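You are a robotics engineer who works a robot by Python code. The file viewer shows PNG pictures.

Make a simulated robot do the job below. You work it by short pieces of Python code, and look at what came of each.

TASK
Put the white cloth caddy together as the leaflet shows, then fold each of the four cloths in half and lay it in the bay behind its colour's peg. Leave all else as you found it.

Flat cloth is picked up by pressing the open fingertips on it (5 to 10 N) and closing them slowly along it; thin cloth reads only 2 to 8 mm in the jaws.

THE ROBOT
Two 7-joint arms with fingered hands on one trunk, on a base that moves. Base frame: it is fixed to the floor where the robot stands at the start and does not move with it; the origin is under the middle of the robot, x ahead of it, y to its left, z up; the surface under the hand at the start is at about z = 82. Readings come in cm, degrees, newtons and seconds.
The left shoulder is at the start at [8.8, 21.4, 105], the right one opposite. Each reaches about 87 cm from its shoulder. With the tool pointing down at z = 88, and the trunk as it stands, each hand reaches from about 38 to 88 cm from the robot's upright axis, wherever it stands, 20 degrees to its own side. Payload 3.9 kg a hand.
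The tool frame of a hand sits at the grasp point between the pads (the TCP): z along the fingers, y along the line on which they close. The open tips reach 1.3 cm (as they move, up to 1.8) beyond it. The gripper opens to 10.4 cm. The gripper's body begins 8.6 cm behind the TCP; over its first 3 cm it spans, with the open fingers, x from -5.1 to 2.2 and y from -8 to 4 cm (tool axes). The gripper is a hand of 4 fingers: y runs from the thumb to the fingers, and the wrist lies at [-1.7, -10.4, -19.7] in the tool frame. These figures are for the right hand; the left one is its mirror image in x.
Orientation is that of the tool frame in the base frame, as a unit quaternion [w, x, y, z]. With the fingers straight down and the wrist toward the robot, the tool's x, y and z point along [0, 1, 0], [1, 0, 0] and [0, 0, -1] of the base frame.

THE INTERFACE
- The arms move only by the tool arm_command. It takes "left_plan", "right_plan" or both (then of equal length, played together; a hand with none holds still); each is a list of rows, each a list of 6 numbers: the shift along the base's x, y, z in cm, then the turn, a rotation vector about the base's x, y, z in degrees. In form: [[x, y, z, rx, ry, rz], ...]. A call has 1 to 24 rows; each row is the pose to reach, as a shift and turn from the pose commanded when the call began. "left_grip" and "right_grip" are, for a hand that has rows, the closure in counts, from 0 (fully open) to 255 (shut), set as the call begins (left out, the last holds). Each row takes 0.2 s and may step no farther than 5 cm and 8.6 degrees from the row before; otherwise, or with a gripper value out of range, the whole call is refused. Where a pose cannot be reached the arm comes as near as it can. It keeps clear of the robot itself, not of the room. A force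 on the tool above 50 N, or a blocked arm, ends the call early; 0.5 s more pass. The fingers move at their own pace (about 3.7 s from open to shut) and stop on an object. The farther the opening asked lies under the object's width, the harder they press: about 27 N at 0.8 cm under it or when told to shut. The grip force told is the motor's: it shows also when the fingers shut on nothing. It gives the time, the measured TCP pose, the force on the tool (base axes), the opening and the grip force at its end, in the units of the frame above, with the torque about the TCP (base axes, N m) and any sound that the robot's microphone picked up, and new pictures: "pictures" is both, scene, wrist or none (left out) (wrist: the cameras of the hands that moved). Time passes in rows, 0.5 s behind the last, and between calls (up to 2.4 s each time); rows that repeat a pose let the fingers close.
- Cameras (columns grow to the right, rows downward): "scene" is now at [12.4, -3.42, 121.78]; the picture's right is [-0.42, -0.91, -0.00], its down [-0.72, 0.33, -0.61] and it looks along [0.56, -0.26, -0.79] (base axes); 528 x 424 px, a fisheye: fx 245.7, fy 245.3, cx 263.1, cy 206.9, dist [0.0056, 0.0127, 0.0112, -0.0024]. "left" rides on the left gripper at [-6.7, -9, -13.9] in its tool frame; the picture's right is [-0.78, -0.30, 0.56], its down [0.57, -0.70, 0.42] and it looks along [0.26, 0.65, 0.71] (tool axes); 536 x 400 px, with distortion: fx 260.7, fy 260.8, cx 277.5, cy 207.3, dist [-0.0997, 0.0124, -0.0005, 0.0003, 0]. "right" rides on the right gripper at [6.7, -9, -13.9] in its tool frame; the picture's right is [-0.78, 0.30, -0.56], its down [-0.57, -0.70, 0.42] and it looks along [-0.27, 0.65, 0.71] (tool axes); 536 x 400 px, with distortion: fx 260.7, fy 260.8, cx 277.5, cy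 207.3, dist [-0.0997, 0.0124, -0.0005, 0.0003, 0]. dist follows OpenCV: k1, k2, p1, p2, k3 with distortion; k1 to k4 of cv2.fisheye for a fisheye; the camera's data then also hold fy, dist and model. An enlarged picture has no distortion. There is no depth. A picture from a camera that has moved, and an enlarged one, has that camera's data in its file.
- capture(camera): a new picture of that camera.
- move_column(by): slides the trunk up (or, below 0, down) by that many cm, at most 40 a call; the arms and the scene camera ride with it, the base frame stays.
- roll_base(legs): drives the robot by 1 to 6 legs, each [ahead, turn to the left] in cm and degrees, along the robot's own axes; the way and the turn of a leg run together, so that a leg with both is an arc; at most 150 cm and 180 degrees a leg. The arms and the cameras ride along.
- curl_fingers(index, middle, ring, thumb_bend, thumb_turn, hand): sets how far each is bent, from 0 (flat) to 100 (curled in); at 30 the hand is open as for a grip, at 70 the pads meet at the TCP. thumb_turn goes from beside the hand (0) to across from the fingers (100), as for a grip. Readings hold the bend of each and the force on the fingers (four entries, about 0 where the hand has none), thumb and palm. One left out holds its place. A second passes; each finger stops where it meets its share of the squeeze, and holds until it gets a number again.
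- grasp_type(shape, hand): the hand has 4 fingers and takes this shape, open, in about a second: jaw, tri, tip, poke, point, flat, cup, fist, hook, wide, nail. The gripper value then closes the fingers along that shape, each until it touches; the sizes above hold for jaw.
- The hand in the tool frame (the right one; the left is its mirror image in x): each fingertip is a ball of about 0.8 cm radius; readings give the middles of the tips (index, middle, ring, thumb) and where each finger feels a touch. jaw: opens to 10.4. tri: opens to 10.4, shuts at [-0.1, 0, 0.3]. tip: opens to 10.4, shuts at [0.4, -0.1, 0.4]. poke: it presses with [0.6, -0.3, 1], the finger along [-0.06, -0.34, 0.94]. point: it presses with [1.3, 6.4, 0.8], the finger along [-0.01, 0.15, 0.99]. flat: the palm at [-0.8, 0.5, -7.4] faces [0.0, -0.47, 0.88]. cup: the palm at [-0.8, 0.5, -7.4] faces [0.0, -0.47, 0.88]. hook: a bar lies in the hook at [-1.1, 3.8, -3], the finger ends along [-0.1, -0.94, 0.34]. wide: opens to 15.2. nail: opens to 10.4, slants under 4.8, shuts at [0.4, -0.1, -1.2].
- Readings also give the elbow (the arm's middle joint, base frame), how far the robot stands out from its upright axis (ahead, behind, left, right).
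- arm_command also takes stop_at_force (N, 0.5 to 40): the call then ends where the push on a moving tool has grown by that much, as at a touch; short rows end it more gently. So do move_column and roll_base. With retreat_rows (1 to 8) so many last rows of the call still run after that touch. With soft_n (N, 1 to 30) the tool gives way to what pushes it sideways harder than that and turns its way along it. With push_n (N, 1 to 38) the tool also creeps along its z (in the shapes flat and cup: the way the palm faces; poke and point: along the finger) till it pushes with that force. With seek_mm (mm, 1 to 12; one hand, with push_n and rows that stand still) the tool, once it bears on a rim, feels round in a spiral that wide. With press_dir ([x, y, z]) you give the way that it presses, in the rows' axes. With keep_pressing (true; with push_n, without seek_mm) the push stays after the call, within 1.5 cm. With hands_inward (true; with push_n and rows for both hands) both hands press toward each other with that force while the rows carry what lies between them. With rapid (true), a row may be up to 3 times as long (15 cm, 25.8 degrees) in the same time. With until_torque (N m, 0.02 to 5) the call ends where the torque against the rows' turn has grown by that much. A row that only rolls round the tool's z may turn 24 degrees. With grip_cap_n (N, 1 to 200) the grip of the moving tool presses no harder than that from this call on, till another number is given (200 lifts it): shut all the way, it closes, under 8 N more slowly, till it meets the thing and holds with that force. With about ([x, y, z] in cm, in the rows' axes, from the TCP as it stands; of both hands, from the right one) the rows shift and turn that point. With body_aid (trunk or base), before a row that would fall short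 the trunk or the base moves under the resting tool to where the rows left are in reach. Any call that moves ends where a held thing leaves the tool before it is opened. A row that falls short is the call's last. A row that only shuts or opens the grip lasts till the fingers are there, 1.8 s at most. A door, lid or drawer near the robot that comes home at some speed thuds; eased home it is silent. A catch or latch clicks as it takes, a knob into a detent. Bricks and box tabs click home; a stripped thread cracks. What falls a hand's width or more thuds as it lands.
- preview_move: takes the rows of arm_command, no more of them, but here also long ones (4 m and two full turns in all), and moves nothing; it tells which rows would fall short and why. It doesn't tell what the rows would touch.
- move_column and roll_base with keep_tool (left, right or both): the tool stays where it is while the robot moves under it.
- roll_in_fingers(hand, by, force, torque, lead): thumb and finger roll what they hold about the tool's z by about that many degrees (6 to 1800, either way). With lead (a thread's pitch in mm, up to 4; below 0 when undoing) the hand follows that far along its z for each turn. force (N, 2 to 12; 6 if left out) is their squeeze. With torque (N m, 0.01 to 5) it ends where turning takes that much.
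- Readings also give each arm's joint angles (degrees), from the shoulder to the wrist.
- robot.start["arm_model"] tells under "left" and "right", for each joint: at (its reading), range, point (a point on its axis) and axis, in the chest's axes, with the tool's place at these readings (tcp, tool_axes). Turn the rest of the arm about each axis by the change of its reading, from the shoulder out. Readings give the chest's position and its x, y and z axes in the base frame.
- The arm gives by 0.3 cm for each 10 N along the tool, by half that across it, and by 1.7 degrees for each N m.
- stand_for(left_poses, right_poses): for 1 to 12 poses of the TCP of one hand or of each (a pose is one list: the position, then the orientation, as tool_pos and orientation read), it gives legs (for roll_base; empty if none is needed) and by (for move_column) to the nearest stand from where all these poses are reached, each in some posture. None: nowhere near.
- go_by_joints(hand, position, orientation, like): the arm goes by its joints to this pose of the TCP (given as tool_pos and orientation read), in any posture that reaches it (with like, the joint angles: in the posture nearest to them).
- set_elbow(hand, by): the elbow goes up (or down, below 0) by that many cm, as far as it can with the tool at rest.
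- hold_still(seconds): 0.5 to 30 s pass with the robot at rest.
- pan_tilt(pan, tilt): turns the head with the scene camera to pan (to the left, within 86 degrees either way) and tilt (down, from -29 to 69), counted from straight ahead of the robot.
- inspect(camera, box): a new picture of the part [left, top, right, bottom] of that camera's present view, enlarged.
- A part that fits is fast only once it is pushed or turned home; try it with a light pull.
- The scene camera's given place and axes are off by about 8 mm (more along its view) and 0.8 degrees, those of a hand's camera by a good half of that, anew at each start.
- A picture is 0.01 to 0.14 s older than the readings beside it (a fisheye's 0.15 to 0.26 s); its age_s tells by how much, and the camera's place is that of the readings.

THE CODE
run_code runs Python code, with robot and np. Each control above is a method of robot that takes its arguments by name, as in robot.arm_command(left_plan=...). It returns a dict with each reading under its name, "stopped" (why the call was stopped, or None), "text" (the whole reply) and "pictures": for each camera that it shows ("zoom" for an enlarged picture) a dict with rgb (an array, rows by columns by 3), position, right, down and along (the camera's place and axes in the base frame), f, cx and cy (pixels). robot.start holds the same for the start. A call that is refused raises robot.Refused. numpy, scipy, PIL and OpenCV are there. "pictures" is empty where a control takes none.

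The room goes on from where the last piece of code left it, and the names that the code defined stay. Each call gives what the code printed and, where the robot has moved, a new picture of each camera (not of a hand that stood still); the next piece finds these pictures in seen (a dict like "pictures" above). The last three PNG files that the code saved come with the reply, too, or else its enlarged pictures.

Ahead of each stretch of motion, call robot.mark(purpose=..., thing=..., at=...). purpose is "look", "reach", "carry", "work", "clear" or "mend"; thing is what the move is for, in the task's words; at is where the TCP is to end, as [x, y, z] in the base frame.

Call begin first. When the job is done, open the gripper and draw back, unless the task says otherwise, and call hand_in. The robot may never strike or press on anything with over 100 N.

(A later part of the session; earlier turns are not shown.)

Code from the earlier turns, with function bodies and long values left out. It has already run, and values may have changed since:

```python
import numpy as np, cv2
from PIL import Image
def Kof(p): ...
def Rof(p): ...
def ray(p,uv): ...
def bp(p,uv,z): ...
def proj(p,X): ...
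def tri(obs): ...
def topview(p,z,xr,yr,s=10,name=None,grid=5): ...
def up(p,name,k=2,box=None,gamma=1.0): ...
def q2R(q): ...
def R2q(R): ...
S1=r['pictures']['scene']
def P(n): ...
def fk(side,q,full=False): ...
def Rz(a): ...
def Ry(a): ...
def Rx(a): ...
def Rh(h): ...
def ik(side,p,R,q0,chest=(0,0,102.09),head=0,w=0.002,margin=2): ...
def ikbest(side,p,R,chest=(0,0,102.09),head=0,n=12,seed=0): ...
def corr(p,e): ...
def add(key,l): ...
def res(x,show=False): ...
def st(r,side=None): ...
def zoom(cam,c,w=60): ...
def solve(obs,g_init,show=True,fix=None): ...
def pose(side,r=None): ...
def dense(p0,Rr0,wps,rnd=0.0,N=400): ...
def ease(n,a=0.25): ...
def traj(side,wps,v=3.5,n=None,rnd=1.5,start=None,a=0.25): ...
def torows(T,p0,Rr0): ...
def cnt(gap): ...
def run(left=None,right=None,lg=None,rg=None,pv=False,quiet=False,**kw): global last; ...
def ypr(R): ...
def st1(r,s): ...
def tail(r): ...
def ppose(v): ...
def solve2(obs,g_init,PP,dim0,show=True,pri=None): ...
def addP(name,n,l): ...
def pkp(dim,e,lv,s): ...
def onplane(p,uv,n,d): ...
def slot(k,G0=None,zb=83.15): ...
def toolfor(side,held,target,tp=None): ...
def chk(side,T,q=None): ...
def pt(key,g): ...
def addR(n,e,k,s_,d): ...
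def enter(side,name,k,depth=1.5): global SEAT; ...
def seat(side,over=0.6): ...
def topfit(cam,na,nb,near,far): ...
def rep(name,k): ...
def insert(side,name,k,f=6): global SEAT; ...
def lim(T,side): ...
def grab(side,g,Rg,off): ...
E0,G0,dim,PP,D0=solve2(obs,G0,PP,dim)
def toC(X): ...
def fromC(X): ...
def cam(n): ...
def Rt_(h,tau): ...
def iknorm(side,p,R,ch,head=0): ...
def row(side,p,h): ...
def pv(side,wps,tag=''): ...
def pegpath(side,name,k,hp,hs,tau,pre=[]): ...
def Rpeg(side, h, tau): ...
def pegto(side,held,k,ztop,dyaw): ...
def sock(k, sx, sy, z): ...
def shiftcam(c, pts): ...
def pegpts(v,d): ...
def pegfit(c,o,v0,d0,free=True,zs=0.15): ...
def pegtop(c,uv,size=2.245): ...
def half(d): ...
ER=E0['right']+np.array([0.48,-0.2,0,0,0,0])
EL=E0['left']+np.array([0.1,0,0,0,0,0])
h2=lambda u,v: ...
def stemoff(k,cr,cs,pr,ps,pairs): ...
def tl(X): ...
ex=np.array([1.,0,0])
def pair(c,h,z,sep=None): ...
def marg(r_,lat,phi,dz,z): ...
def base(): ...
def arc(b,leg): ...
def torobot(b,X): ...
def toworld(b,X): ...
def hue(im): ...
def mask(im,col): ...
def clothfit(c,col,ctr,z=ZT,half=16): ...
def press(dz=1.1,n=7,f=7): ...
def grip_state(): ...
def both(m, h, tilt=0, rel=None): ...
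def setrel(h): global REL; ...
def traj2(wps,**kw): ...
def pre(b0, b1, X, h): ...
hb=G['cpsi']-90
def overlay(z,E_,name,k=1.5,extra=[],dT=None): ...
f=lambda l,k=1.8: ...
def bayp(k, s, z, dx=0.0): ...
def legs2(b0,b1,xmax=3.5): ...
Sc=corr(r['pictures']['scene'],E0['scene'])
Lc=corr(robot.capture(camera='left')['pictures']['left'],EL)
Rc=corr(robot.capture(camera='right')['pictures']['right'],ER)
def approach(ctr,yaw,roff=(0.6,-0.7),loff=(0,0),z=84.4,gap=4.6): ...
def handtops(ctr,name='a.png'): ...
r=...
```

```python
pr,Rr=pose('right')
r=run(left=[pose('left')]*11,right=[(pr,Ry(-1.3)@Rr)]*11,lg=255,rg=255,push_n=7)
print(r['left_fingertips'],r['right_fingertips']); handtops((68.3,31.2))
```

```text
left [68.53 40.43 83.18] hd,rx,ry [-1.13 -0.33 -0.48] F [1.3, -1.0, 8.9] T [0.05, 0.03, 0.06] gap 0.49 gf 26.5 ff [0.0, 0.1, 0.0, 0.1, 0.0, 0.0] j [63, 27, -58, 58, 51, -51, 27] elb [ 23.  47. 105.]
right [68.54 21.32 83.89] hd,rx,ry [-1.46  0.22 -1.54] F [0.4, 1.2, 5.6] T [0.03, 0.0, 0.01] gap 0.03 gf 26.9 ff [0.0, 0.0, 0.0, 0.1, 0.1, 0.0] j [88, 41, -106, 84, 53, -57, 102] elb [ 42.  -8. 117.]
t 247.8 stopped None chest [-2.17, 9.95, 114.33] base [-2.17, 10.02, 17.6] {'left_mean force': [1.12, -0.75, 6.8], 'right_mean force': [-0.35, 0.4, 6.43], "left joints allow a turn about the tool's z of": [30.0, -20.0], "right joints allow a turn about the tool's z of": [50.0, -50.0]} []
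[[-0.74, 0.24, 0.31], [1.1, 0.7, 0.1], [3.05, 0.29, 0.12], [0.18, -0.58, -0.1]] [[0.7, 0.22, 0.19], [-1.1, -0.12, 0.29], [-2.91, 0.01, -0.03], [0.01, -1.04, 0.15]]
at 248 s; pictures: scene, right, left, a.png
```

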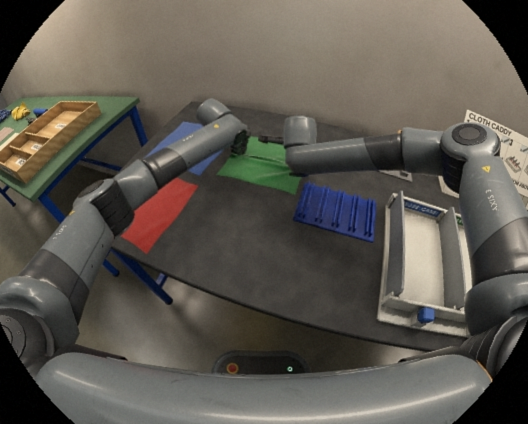

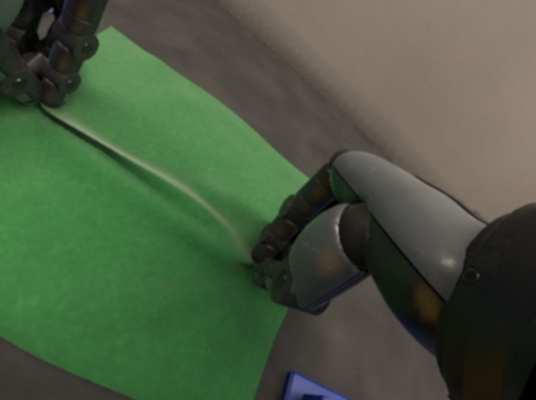

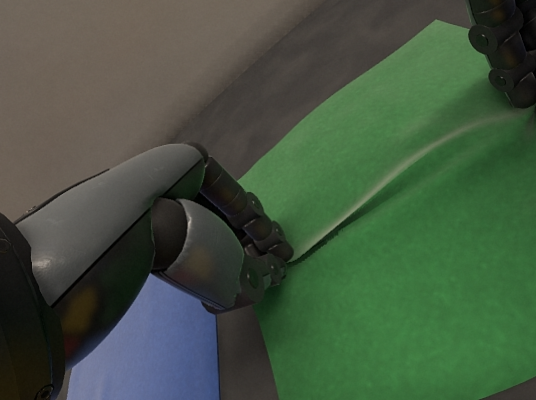

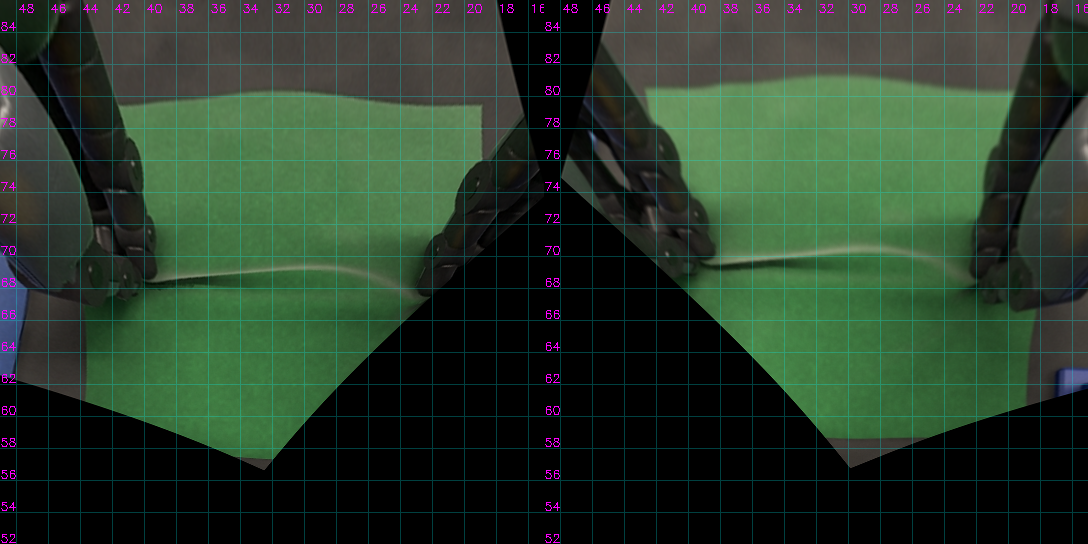

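```python
pl,Rl=pose('left'); pr,Rr=pose('right')
r=run(left=traj('left',[(pl+[0,0,3.5],Rl)],n=4),right=traj('right',[(pr+[0,0,3.5],Rr)],n=4))
print(r['left_fingertips'],r['right_fingertips'])
zoom('left',(470,110),130); zoom('right',(250,260),150)
```

```text
left [68.5  40.56 86.05] hd,rx,ry [-1.13 -0.16 -0.16] F [-0.1, -0.3, -0.3] T [0.03, -0.03, 0.02] gap 0.0 gf 27.1 ff [0.0, 0.1, 0.1, 0.1, 0.0, 0.0] j [64, 29, -56, 62, 52, -55, 27] elb [ 23.  48. 106.]
right [68.64 21.22 86.94] hd,rx,ry [-1.46  0.15 -1.3 ] F [0.0, -0.2, -0.1] T [0.03, 0.0, 0.02] gap 0.0 gf 27.5 ff [0.1, 0.0, 0.0, 0.0, 0.0, 0.0] j [90, 44, -104, 87, 56, -59, 99] elb [ 42.  -9. 119.]
t 249.6 stopped stopped in row 4 (right hand): the held thing left the tool; the commanded pose is now the measured one chest [-1.97, 9.98, 114.31] base [-2.17, 10.02, 17.6] {"left joints allow a turn about the tool's z of": [30.0, -20.0], "right joints allow a turn about the tool's z of": [50.0, -50.0], 'stopped in row 4 (right hand)': 'the held thing left the tool; the commanded pose is now the measured one'} []
[[-0.59, -0.41, 0.19], [1.13, 0.69, 0.24], [2.87, 0.14, 0.06], [0.41, -0.03, -0.12]] [[0.72, 0.16, 0.3], [-1.12, -0.22, 0.18], [-2.93, 0.11, 0.0], [-0.09, -0.32, -0.07]]
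at 250 s; pictures: scene, right, left, 376_zoom.png, 377_zoom.png
```

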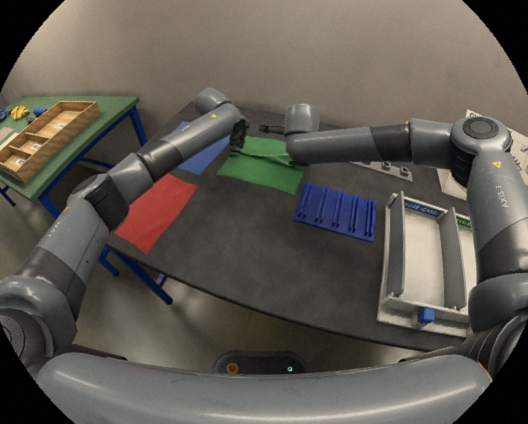

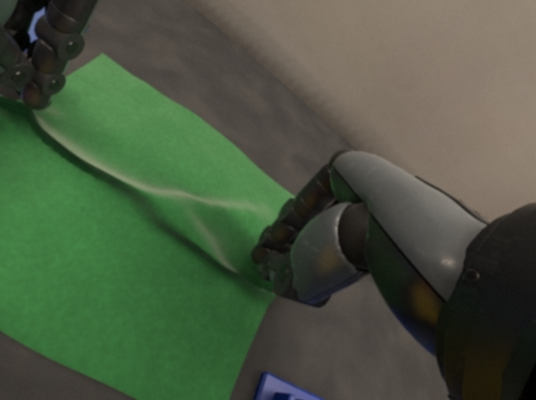

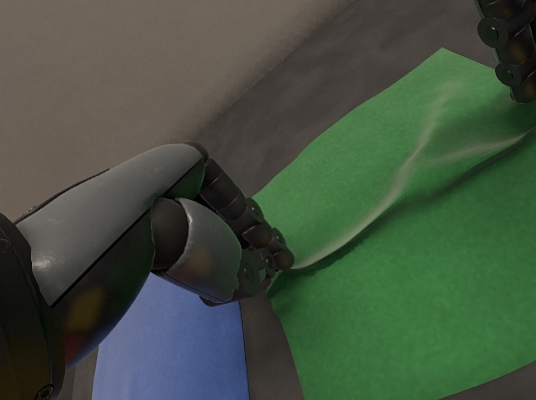

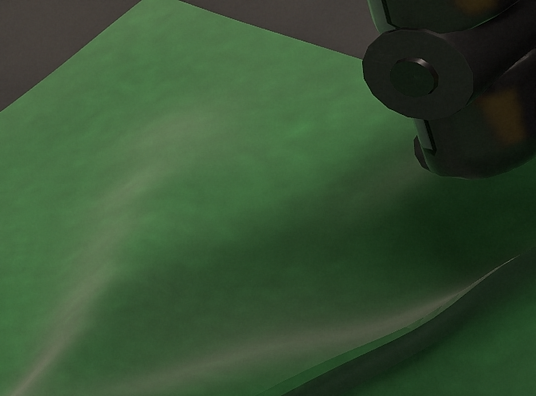

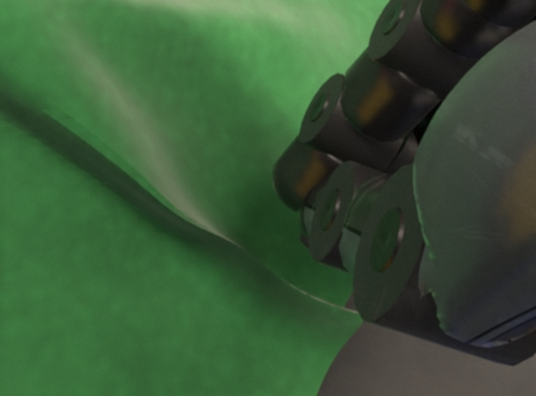

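```python
ims=[topview(corr(seen['left'],EL),82.05,(52,86),(14,48),16,grid=2),topview(corr(seen['right'],ER),82.75,(52,86),(14,48),16,grid=2)]
Image.fromarray(np.hstack(ims)).save('a.png')
z1=zoom('scene',(262,160),100); topview(corr(z1,E0['scene']),82.2,(52,86),(14,48),20,'b.png',grid=2)
```

```text
at 250 s; pictures: a.png, b.png
```

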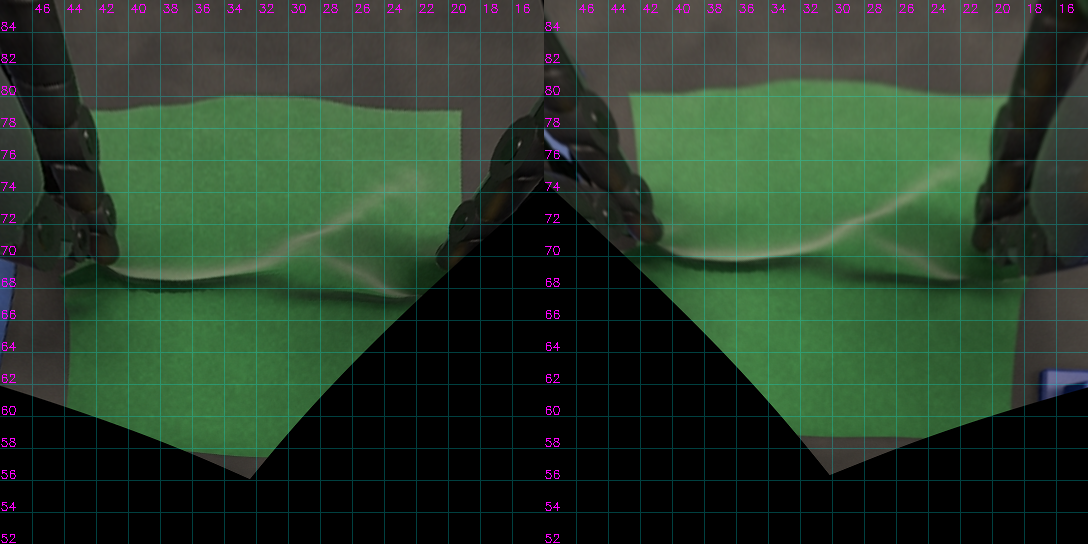

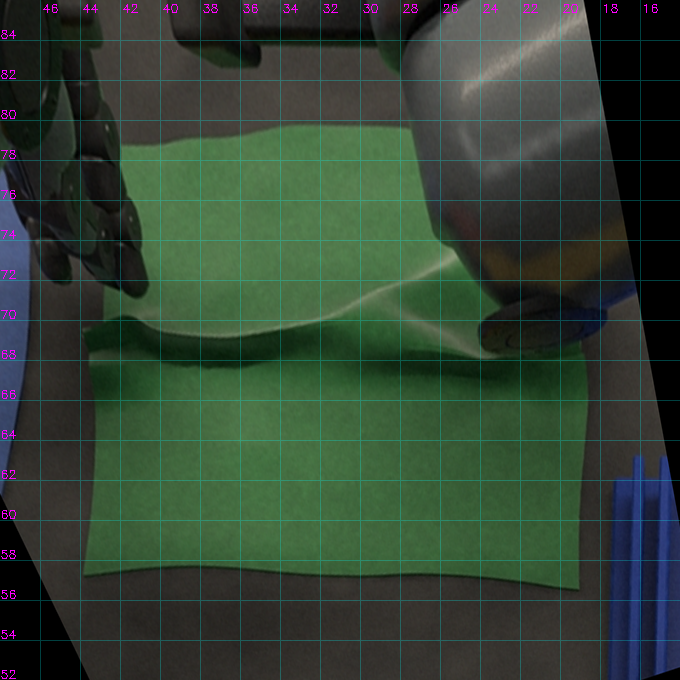

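```python
robot.mark(purpose='mend',thing='green cloth',at=[68.15,40.5,83.2])
pl,Rl=pose('left'); pr,Rr=pose('right')
gl=np.array([68.15,40.5,84.2]); gr=np.array([68.35,21.25,84.9]); Rr2=Ry(-0.9)@Rh(-1.4); Rl2=Rh(-1.4)
TL=traj('left',[(gl+[0,0,2],Rl2)],n=7)+traj('left',[(gl,Rl2)],n=4,start=(gl+[0,0,2],Rl2))
TR=traj('right',[(gr+[0,0,2],Rr2)],n=7)+traj('right',[(gr,Rr2)],n=4,start=(gr+[0,0,2],Rr2))
r=run(left=TL,right=TR,lg=cnt(5.2),rg=cnt(5.2))
r=press(dz=0.5,n=6,f=8); handtops((68.3,31.2))
```

```text
left [68.18 40.5  84.19] hd,rx,ry [-1.13 -0.16  0.  ] F [0.2, -0.4, 0.0] T [0.05, 0.03, 0.03] gap 5.18 gf 0.1 ff [0.0, 0.1, 0.0, 0.0, 0.0, 0.1] j [63, 28, -57, 61, 50, -53, 27] elb [ 23.  48. 105.]
right [68.35 21.24 84.91] hd,rx,ry [-1.46 -0.01 -0.81] F [-0.1, 0.0, 0.0] T [-0.01, -0.01, 0.01] gap 5.21 gf 0.1 ff [0.0, 0.0, 0.0, 0.0, 0.0, 0.0] j [88, 42, -104, 86, 54, -59, 100] elb [ 42.  -9. 118.]
t 253.2 stopped None chest [-1.98, 9.98, 114.31] base [-2.17, 10.02, 17.6] {"left joints allow a turn about the tool's z of": [30.0, -20.0], "right joints allow a turn about the tool's z of": [40.0, -50.0]} []
left [68.1  40.49 83.25] hd,rx,ry [-1.05 -0.   -0.32] F [0.4, 0.7, 8.8] T [0.03, 0.22, 0.0] gap 5.15 gf 0.0 ff [0.0, 0.1, 0.0, 0.0, 1.0, 0.2] j [62, 27, -57, 60, 50, -52, 27] elb [ 23.  47. 105.]
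right [68.34 21.3  83.91] hd,rx,ry [-1.46  0.15 -0.81] F [1.2, -0.4, 8.9] T [-0.04, 0.1, 0.04] gap 5.21 gf 0.1 ff [0.0, 0.0, 0.1, 0.1, 0.1, 0.0] j [87, 41, -104, 84, 54, -58, 100] elb [ 42.  -9. 117.]
t 255.1 stopped None chest [-2.22, 9.89, 114.32] base [-2.17, 10.02, 17.6] {'left_mean force': [0.16, 0.57, 7.47], 'left_touch': [None, None, None, [-0.4, -3.81, 1.29]], 'right_mean force': [1.09, -0.39, 7.59], "left joints allow a turn about the tool's z of": [30.0, -20.0], "right joints allow a turn about the tool's z of": [40.0, -50.0]} []
at 255 s; pictures: scene, right, left, a.png
```

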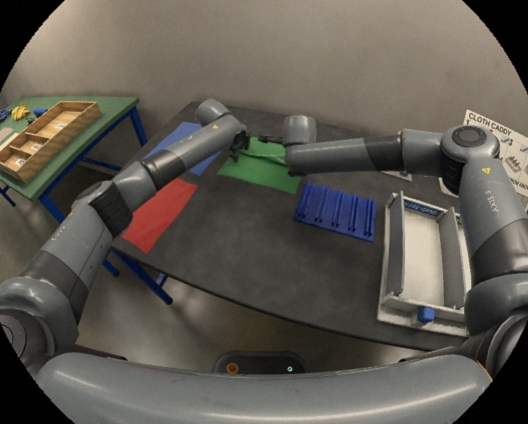

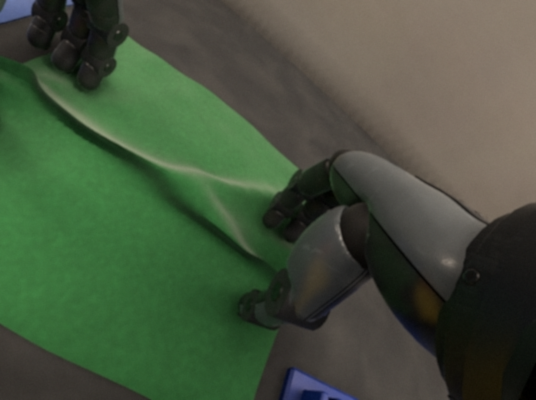

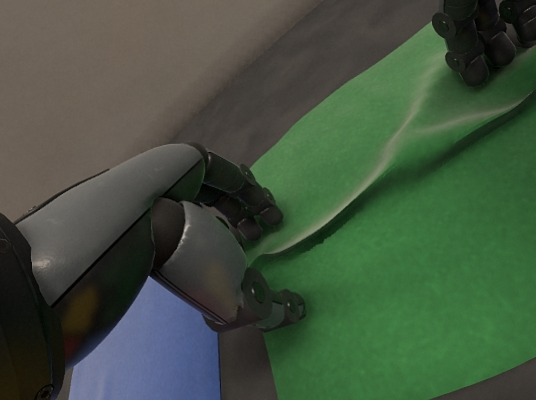

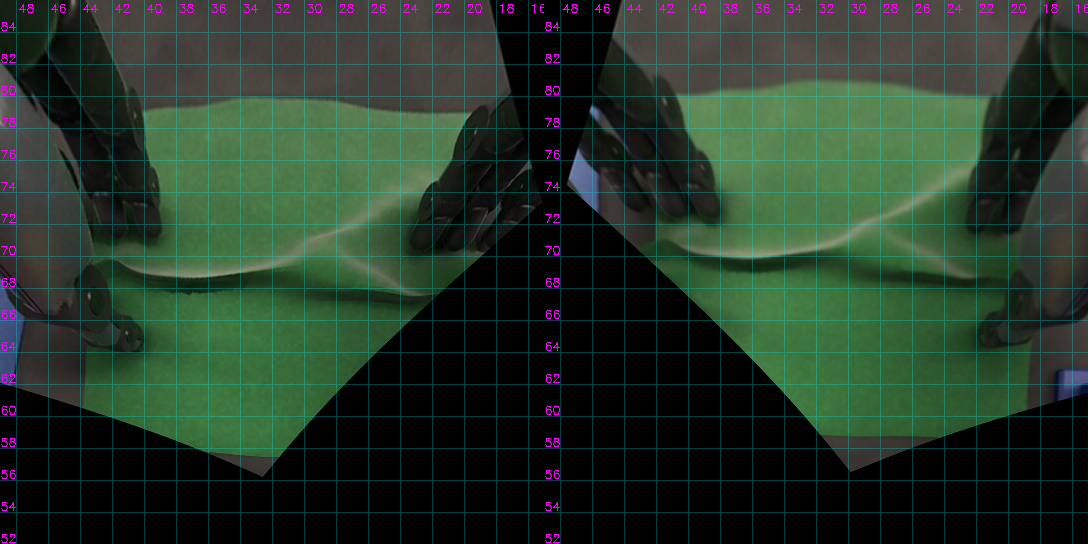

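```python
pl,Rl=pose('left')
r=run(left=[(pl,Ry(0.8)@Rl)]*12,right=[pose('right')]*12,lg=255,rg=255,push_n=8)
print(r['left_fingertips'],r['right_fingertips']); handtops((68.3,31.2))
zoom('left',(495,100),80); zoom('right',(45,90),90)
```

```text
left [68.22 40.4  83.2 ] hd,rx,ry [-1.46  0.08  0.24] F [3.3, 0.0, 5.8] T [0.0, -0.11, 0.05] gap 1.39 gf 27.0 ff [0.0, 0.0, 0.1, 0.0, 0.1, 0.1] j [63, 27, -57, 59, 50, -52, 26] elb [ 23.  47. 105.]
right [68.46 21.22 83.88] hd,rx,ry [-1.62  0.31 -1.3 ] F [-0.5, -0.7, 10.6] T [0.11, -0.07, 0.03] gap 0.2 gf 27.1 ff [0.0, 0.0, 0.0, 0.0, 0.1, 0.0] j [86, 42, -104, 85, 53, -58, 101] elb [ 42.  -9. 117.]
t 258.0 stopped None chest [-2.16, 9.89, 114.33] base [-2.16, 10.02, 17.6] {'left_mean force': [2.39, 0.59, 7.78], 'right_mean force': [1.13, -0.18, 7.9], "left joints allow a turn about the tool's z of": [30.0, -20.0], "right joints allow a turn about the tool's z of": [40.0, -50.0]} []
[[-0.86, 2.48, 0.31], [1.04, 2.22, 0.31], [3.11, 2.09, 0.15], [-0.22, 1.17, -0.32]] [[0.65, 0.27, 0.46], [-1.15, 0.9, 0.2], [-3.03, 0.24, 0.04], [-0.11, -0.93, 0.11]]
at 258 s; pictures: scene, right, left, a.png
```

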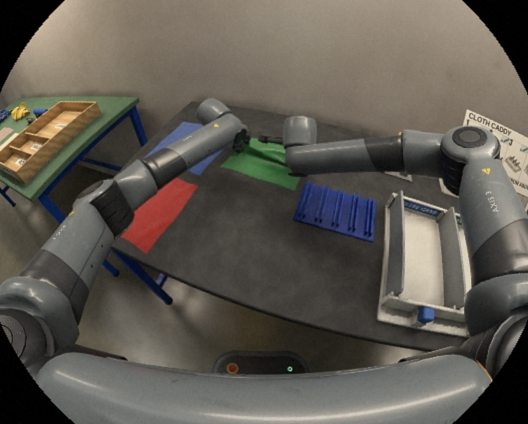

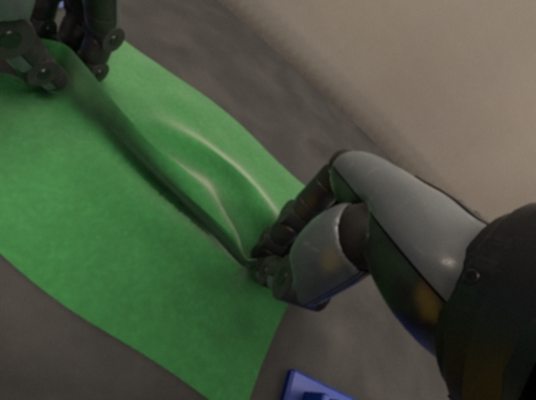

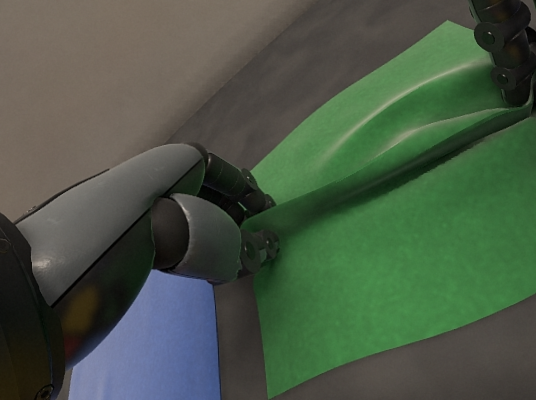

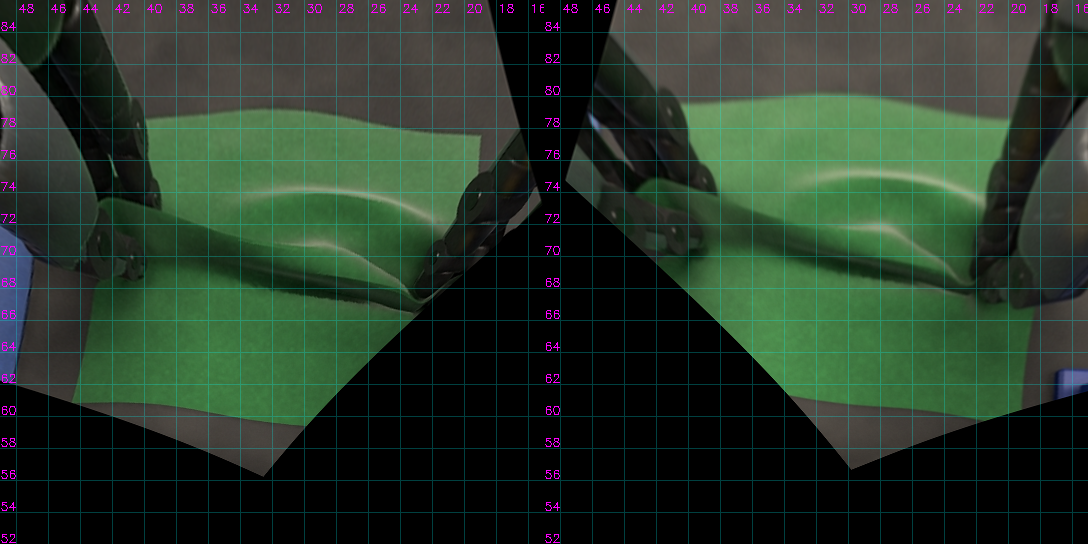

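```python
robot.mark(purpose='work',thing='green cloth',at=[68,40.5,107])
pl,Rl=pose('left'); pr,Rr=pose('right')
r=run(left=traj('left',[(pl+[-0.3,0,4.5],Rl)],n=6),right=traj('right',[(pr+[0.3,0,4.5],Rr)],n=6))
print(r['left_fingertips'],r['right_fingertips'])
zoom('left',(470,120),130); zoom('right',(60,110),130); zoom('scene',(262,155),100)
```

```text
left [67.84 40.5  87.14] hd,rx,ry [-1.46  0.17  0.97] F [0.2, -1.0, -0.4] T [0.04, 0.03, 0.01] gap 1.29 gf 26.8 ff [0.0, 0.0, 0.0, 0.1, 0.0, 0.0] j [64, 30, -55, 64, 52, -58, 26] elb [ 23.  48. 106.]
right [68.61 21.22 87.6 ] hd,rx,ry [-1.46  0.07 -0.73] F [0.2, 0.7, 0.0] T [0.02, 0.02, 0.02] gap 0.0 gf 27.3 ff [0.1, 0.0, 0.0, 0.0, 0.0, 0.0] j [89, 44, -102, 87, 56, -61, 97] elb [ 42. -10. 118.]
t 260.1 stopped None chest [-1.97, 9.99, 114.32] base [-2.17, 10.02, 17.6] {"left joints allow a turn about the tool's z of": [40.0, -20.0], "right joints allow a turn about the tool's z of": [40.0, -50.0]} []
[[-0.91, 2.49, 0.48], [1.15, 2.12, 0.27], [3.15, 2.11, 0.05], [-0.16, 1.21, -0.3]] [[0.65, 0.27, 0.46], [-1.09, 0.74, 0.1], [-2.84, 0.07, 0.04], [-0.25, -0.94, 0.11]]
at 260 s; pictures: scene, right, left, 392_zoom.png, 393_zoom.png, 394_zoom.png
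```

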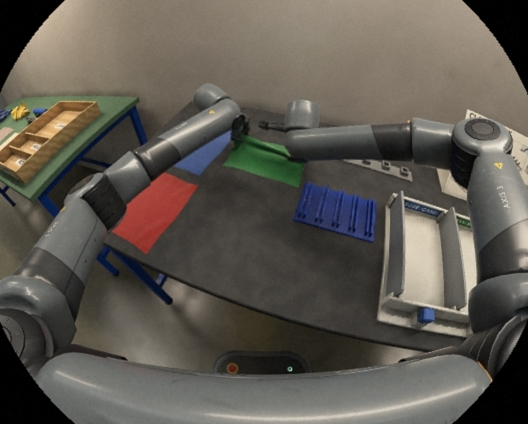

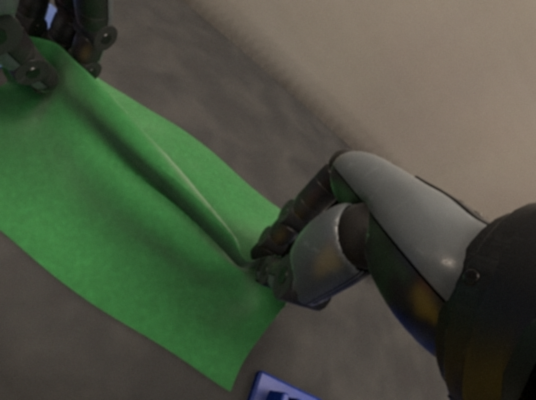

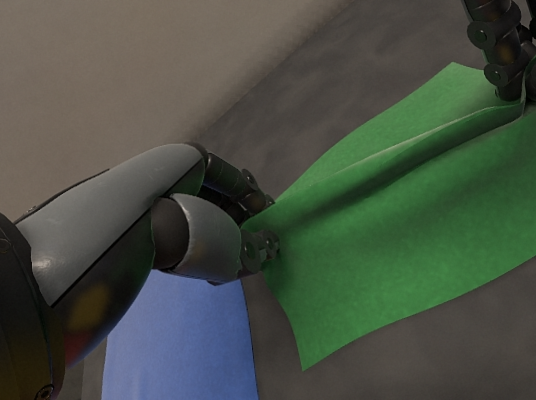

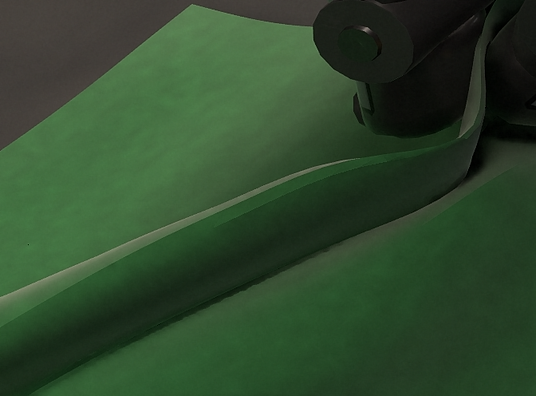

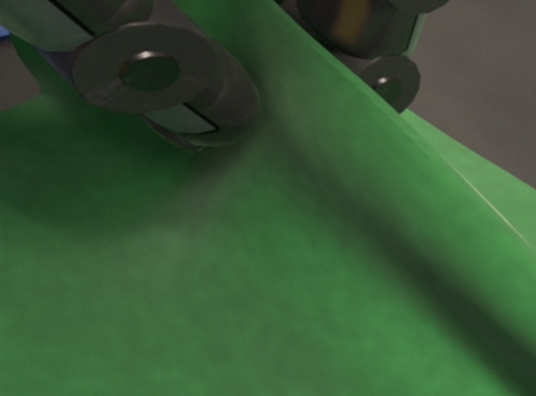

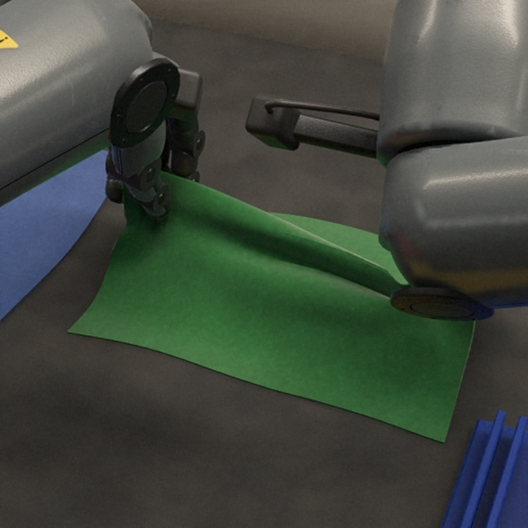

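```python
r=run(left=traj('left',[((66.2,40.5,100),Rh(-1.4))],n=11),right=traj('right',[((68.3,21.3,100.7),Rh(-1.4))],n=11))
print(r['left_fingertips'],r['right_fingertips'])
S=robot.capture(camera='scene')['pictures']['scene']
z1=zoom('scene',proj(S,[67.5,31,94])[0],110); up(z1,'a.png',1.8,gamma=0.8)
```

```text
left [66.26 40.49 99.98] hd,rx,ry [-1.46 -0.16  0.16] F [0.0, -0.7, -0.3] T [0.06, -0.01, 0.03] gap 1.29 gf 27.4 ff [0.1, 0.0, 0.0, 0.0, 0.1, 0.0] j [71, 37, -49, 75, 57, -71, 28] elb [ 23.  51. 111.]
right [ 68.37  21.35 100.68] hd,rx,ry [-1.46  0.08 -0.08] F [-0.1, 0.2, -0.1] T [0.01, -0.03, 0.02] gap 0.0 gf 26.7 ff [0.0, 0.1, 0.0, 0.0, 0.1, 0.0] j [100, 50, -96, 90, 69, -69, 88] elb [ 41. -11. 125.]
t 262.8 stopped None chest [-1.96, 9.99, 114.35] base [-2.17, 10.02, 17.6] {"left joints allow a turn about the tool's z of": [50.0, -30.0], "right joints allow a turn about the tool's z of": [40.0, -110.0]} []
[[-0.91, 2.49, 0.48], [1.15, 2.12, 0.27], [3.15, 2.11, 0.05], [-0.16, 1.21, -0.3]] [[0.65, 0.27, 0.46], [-1.09, 0.74, 0.1], [-2.84, 0.07, 0.04], [-0.2, -0.75, 0.06]]
at 263 s; pictures: scene, right, left, a.png
```

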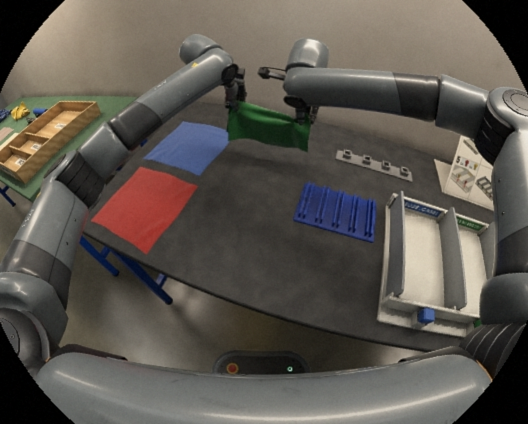

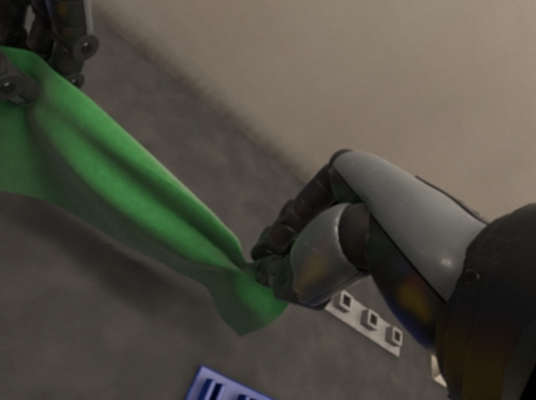

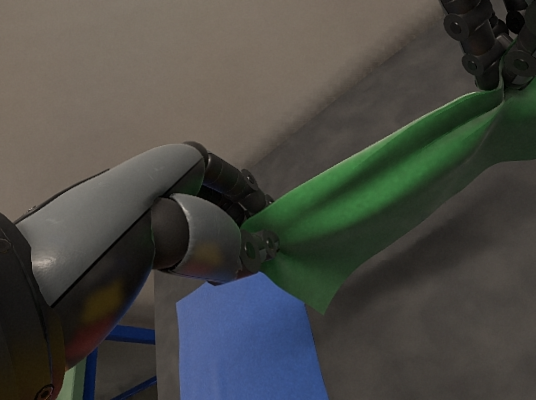

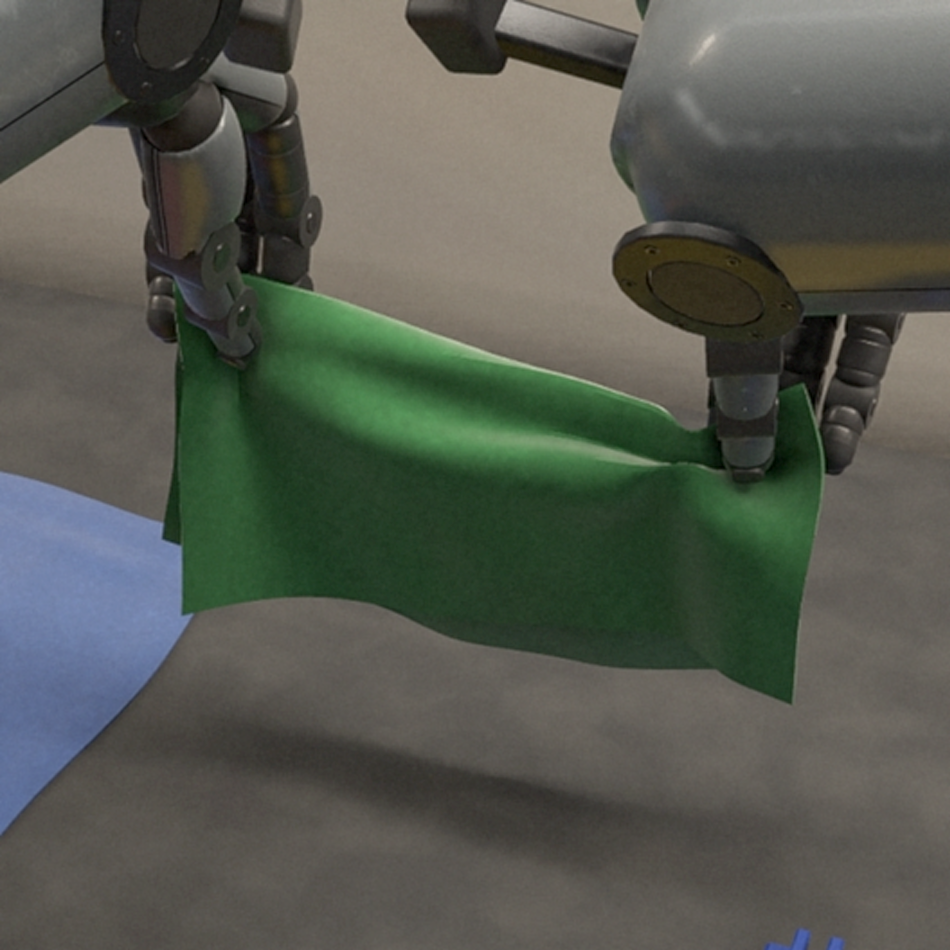

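```python
c=corr(z1,E0['scene']); cl_=corr(seen['left'],EL); cr_=corr(seen['right'],E0['right'])
print('near left',tri([(c,f([(183,614)])[0]),(cl_,(324,315))]),'near right',tri([(c,f([(793,703)])[0]),(cr_,(241,335))]))
for xx in (66,68,70): print(xx,onplane(c,f([(162,540),(176,281),(805,384),(500,355),(500,645),(717,669),(310,597)]),ex,xx).round(1).tolist())
zoom('right',(250,290),120); zoom('scene',proj(S,[67.5,20,95])[0],50); zoom('scene',proj(S,[67.5,42,95])[0],50)
```

```text
near left (array([64.31, 42.14, 90.17]), [0.16, 0.16]) near right (array([64.91, 18.13, 91.64]), [0.22, 0.22])
66 [[66.0, 43.3, 92.1], [66.0, 41.5, 102.6], [66.0, 20.0, 102.9], [66.0, 30.0, 102.0], [66.0, 29.6, 90.5], [66.0, 21.4, 91.4], [66.0, 37.3, 90.9]]
68 [[68.0, 44.4, 90.6], [68.0, 42.5, 101.5], [68.0, 20.2, 101.7], [68.0, 30.6, 100.9], [68.0, 30.2, 88.9], [68.0, 21.6, 89.9], [68.0, 38.1, 89.3]]
70 [[70.0, 45.4, 89.1], [70.0, 43.5, 100.3], [70.0, 20.4, 100.6], [70.0, 31.2, 99.7], [70.0, 30.8, 87.3], [70.0, 21.9, 88.3], [70.0, 39.0, 87.7]]
at 264 s; pictures: 400_zoom.png, 401_zoom.png, 402_zoom.png
```

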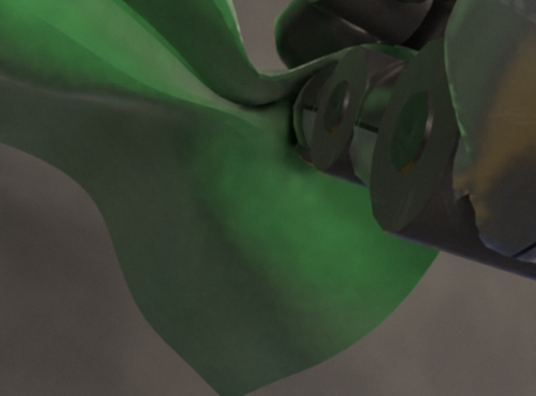

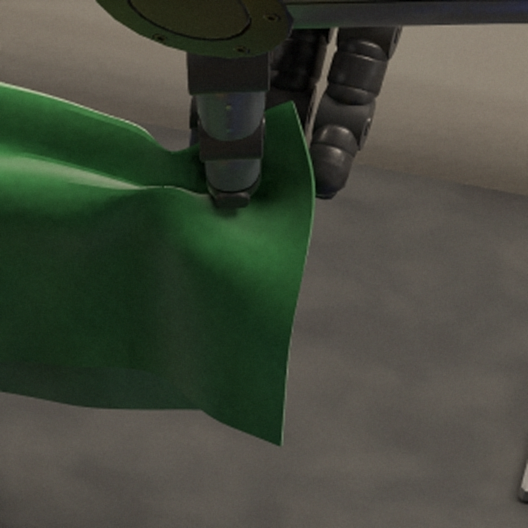

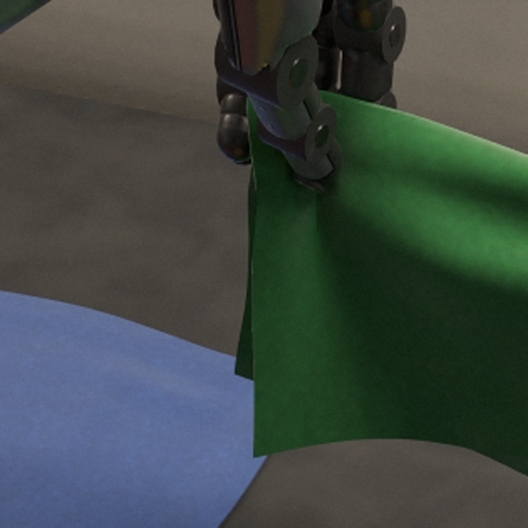

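```python
m0=setrel(-1.4); DX=0.3
b0=base(); LEG=[1.0,-69.6]; b1=arc(b0,LEG); print(b1)
k=1
seq=[(bayp(k,4.8,105.3,DX),hb,0),(bayp(k,1,95,DX),hb,0),(bayp(k,11,86,DX),hb,0),(bayp(k,12.4,86,DX),hb,18)]
W_=[pre(b0,b1,X,h)+(t_,) for X,h,t_ in seq]; Bp=[both(*w) for w in W_]
r=robot.preview_move(left_plan=torows([b[0] for b in Bp],*pose('left')),right_plan=torows([b[1] for b in Bp],*pose('right'))); print(r['text'].split('\n')[0])
if 'every row is in reach' in r['text']:
    robot.mark(purpose='carry',thing='green cloth',at=[55.5,-37,86])
    TL,TR=traj2([W_[0]],n=12); print(lim(TL,'left'),lim(TR,'right'))
    r=run(left=TL,right=TR)
    if not r['stopped']:
        r=robot.roll_base(legs=[LEG]); last=r; st1(r,'left'); st1(r,'right'); tail(r); print(grip_state())
        z1=zoom('scene',(225,175),190); overlay(z1,E0['scene'],'a.png',1.8)
```

```text
[-1.29  9.54 -0.35] [ 1.29 -9.54  0.35]
[ -1.27   9.74 -52.  ]
every row is in reach
(np.float64(1.5004383869081424), np.float64(1.9588336419468064)) (np.float64(2.0585727393034903), np.float64(1.9587400561791166))
left [ 54.57  49.36 104.93] hd,rx,ry [-21.76  -0.03  -0.16] F [-0.4, -1.6, -0.2] T [0.04, 0.01, 0.0] gap 1.29 gf 27.1 ff [0.0, 0.2, 0.0, 0.0, 0.0, 0.1] j [58, 60, -33, 96, 81, -76, 2] elb [ 13.  59. 112.]
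right [ 49.96  30.74 105.68] hd,rx,ry [-21.7   -0.32   0.06] F [0.5, 1.3, 0.2] T [0.02, 0.0, 0.02] gap 0.0 gf 27.1 ff [0.0, 0.0, 0.0, 0.0, 0.0, 0.0] j [112, 34, -89, 100, 84, -98, 125] elb [ 39.  -2. 129.]
t 267.0 stopped None chest [-1.98, 10.0, 114.27] base [-2.17, 10.02, 17.6] {"left joints allow a turn about the tool's z of": [80.0, -20.0], "right joints allow a turn about the tool's z of": [60.0, -200.0]} []
left [ 55.33 -29.95 104.91] hd,rx,ry [-91.72  -0.23   0.  ] F [-1.9, 0.0, -0.6] T [-0.01, -0.02, -0.01] gap 1.25 gf 26.5 ff [0.0, 0.0, 0.0, 0.0, 0.0, 0.0] j [59, 60, -33, 96, 81, -76, 2] elb [ 50.  12. 112.]
right [ 36.21 -31.97 105.63] hd,rx,ry [-91.6   -0.11   0.23] F [1.5, 0.0, -0.1] T [-0.02, -0.05, 0.04] gap 0.0 gf 27.0 ff [0.1, 0.1, 0.1, 0.0, 0.0, 0.1] j [112, 34, -89, 101, 84, -98, 125] elb [  2. -33. 129.]
t 270.5 stopped None chest [-1.04, 9.72, 114.26] base [-0.95, 9.38, -52.4] {} []
(array([ 45.77, -30.96, 105.27]), np.float64(-83.96915638394232))
at 271 s; pictures: scene, right, left, a.png
```

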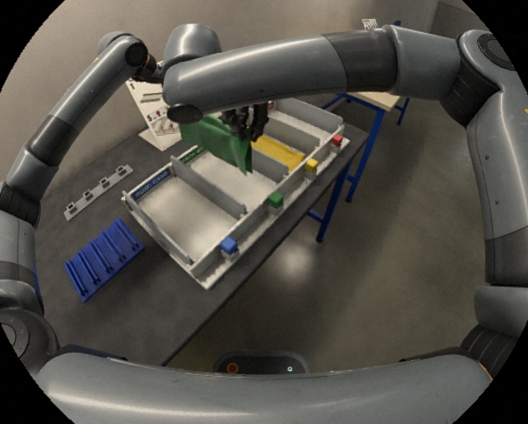

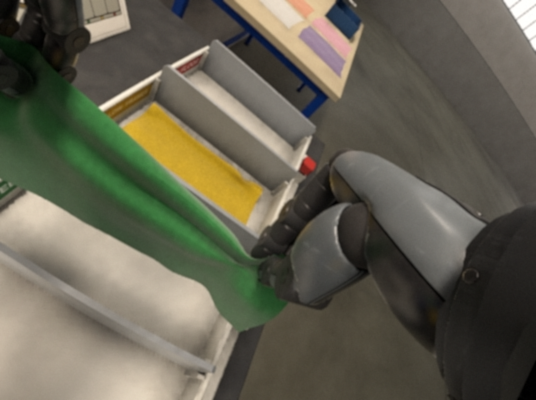

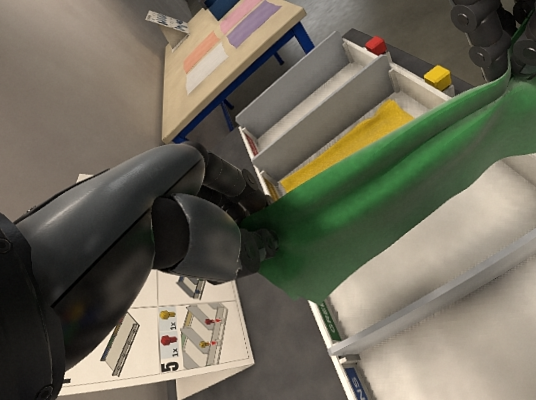

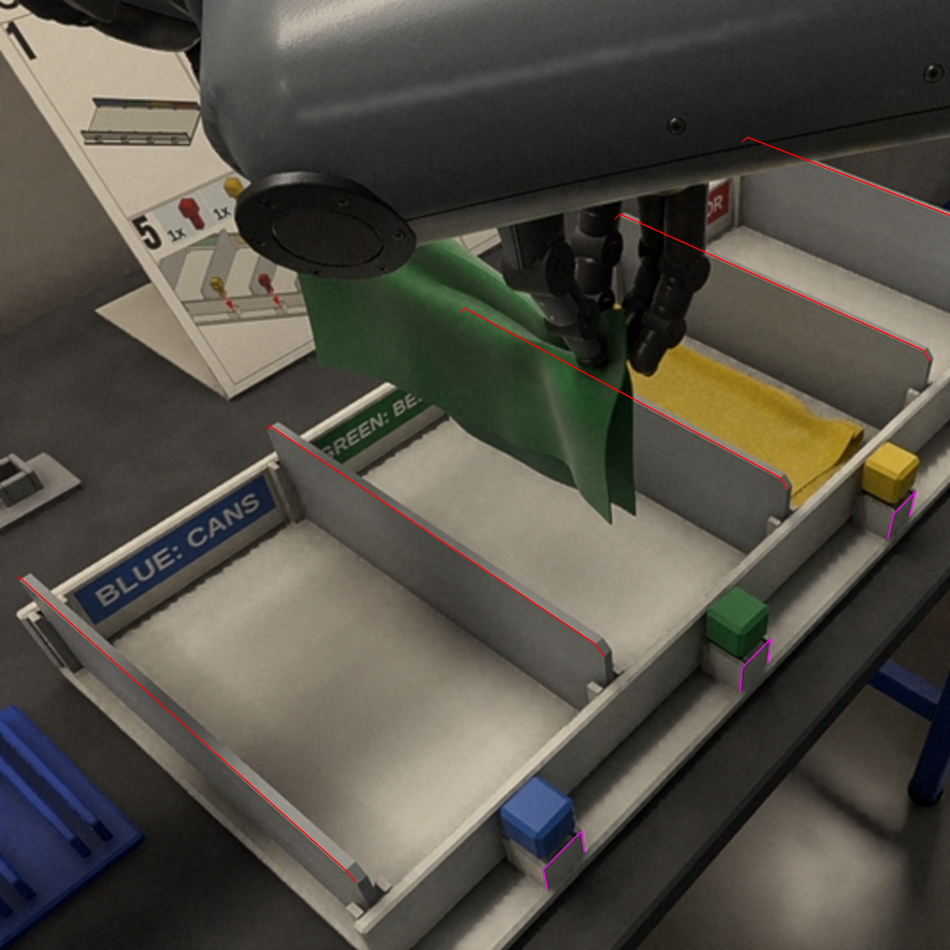

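```python
wps=[(bayp(k,4.6,99,DX),hb,0),(bayp(k,1.3,95.8,DX),hb,0),(bayp(k,1.3,94.8,DX),hb,0),(bayp(k,2.7,93.3,DX),hb,0),(bayp(k,4.7,91.3,DX),hb,0)]
TL,TR=traj2(wps,n=16,rnd=0.5,a=0.15)
r=run(left=TL,right=TR)
up(robot.capture(camera='left')['pictures']['left'],'a.png',1.3,gamma=0.8)
if not r['stopped']:
    wps=[(bayp(k,7.6,88.7,DX),hb,0),(bayp(k,10.5,86.4,DX),hb,2)]
    TL,TR=traj2(wps,n=10,rnd=0.5,a=0.15)
    r=run(left=TL,right=TR,stop_at_force=8)
    up(robot.capture(camera='left')['pictures']['left'],'b.png',1.8,gamma=0.7); up(robot.capture(camera='right')['pictures']['right'],'c.png',1.8,gamma=0.7)
```

```text
left [ 55.39 -29.64  90.96] hd,rx,ry [-91.26  -0.23   0.  ] F [-2.7, -0.1, -0.1] T [0.04, -0.09, 0.01] gap 1.25 gf 26.6 ff [0.1, 0.0, 0.0, 0.0, 0.0, 0.1] j [45, 57, -38, 97, 72, -63, 0] elb [ 49.  15. 106.]
right [ 36.29 -31.86  91.7 ] hd,rx,ry [-91.15  -0.11   0.  ] F [1.8, -0.1, 0.1] T [-0.01, -0.04, 0.03] gap 0.0 gf 26.9 ff [0.1, 0.0, 0.0, 0.0, 0.0, 0.0] j [102, 29, -98, 102, 72, -90, 134] elb [  4. -34. 123.]
t 275.9 stopped None chest [-1.07, 9.69, 114.24] base [-0.95, 9.38, -52.3] {"left joints allow a turn about the tool's z of": [80.0, -20.0], "right joints allow a turn about the tool's z of": [60.0, -90.0]} []
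left [ 55.31 -35.48  86.  ] hd,rx,ry [-91.49  -1.72   0.02] F [-2.1, -0.4, 0.1] T [0.09, -0.04, -0.01] gap 1.25 gf 27.7 ff [0.1, 0.1, 0.0, 0.0, 0.0, 0.0] j [49, 46, -43, 83, 67, -57, -4] elb [ 47.   9. 104.]
right [ 36.16 -37.62  86.74] hd,rx,ry [-91.26  -1.95  -0.09] F [1.5, -0.1, 0.0] T [-0.02, -0.05, 0.04] gap 0.0 gf 26.9 ff [0.1, 0.0, 0.0, 0.0, 0.0, 0.1] j [97, 29, -104, 95, 65, -83, 132] elb [  3. -35. 120.]
t 279.4 stopped None chest [-1.07, 9.66, 114.25] base [-0.95, 9.38, -52.3] {"left joints allow a turn about the tool's z of": [50.0, -20.0], "right joints allow a turn about the tool's z of": [60.0, -90.0]} []
at 279 s; pictures: scene, right, left, a.png, b.png, c.png
```

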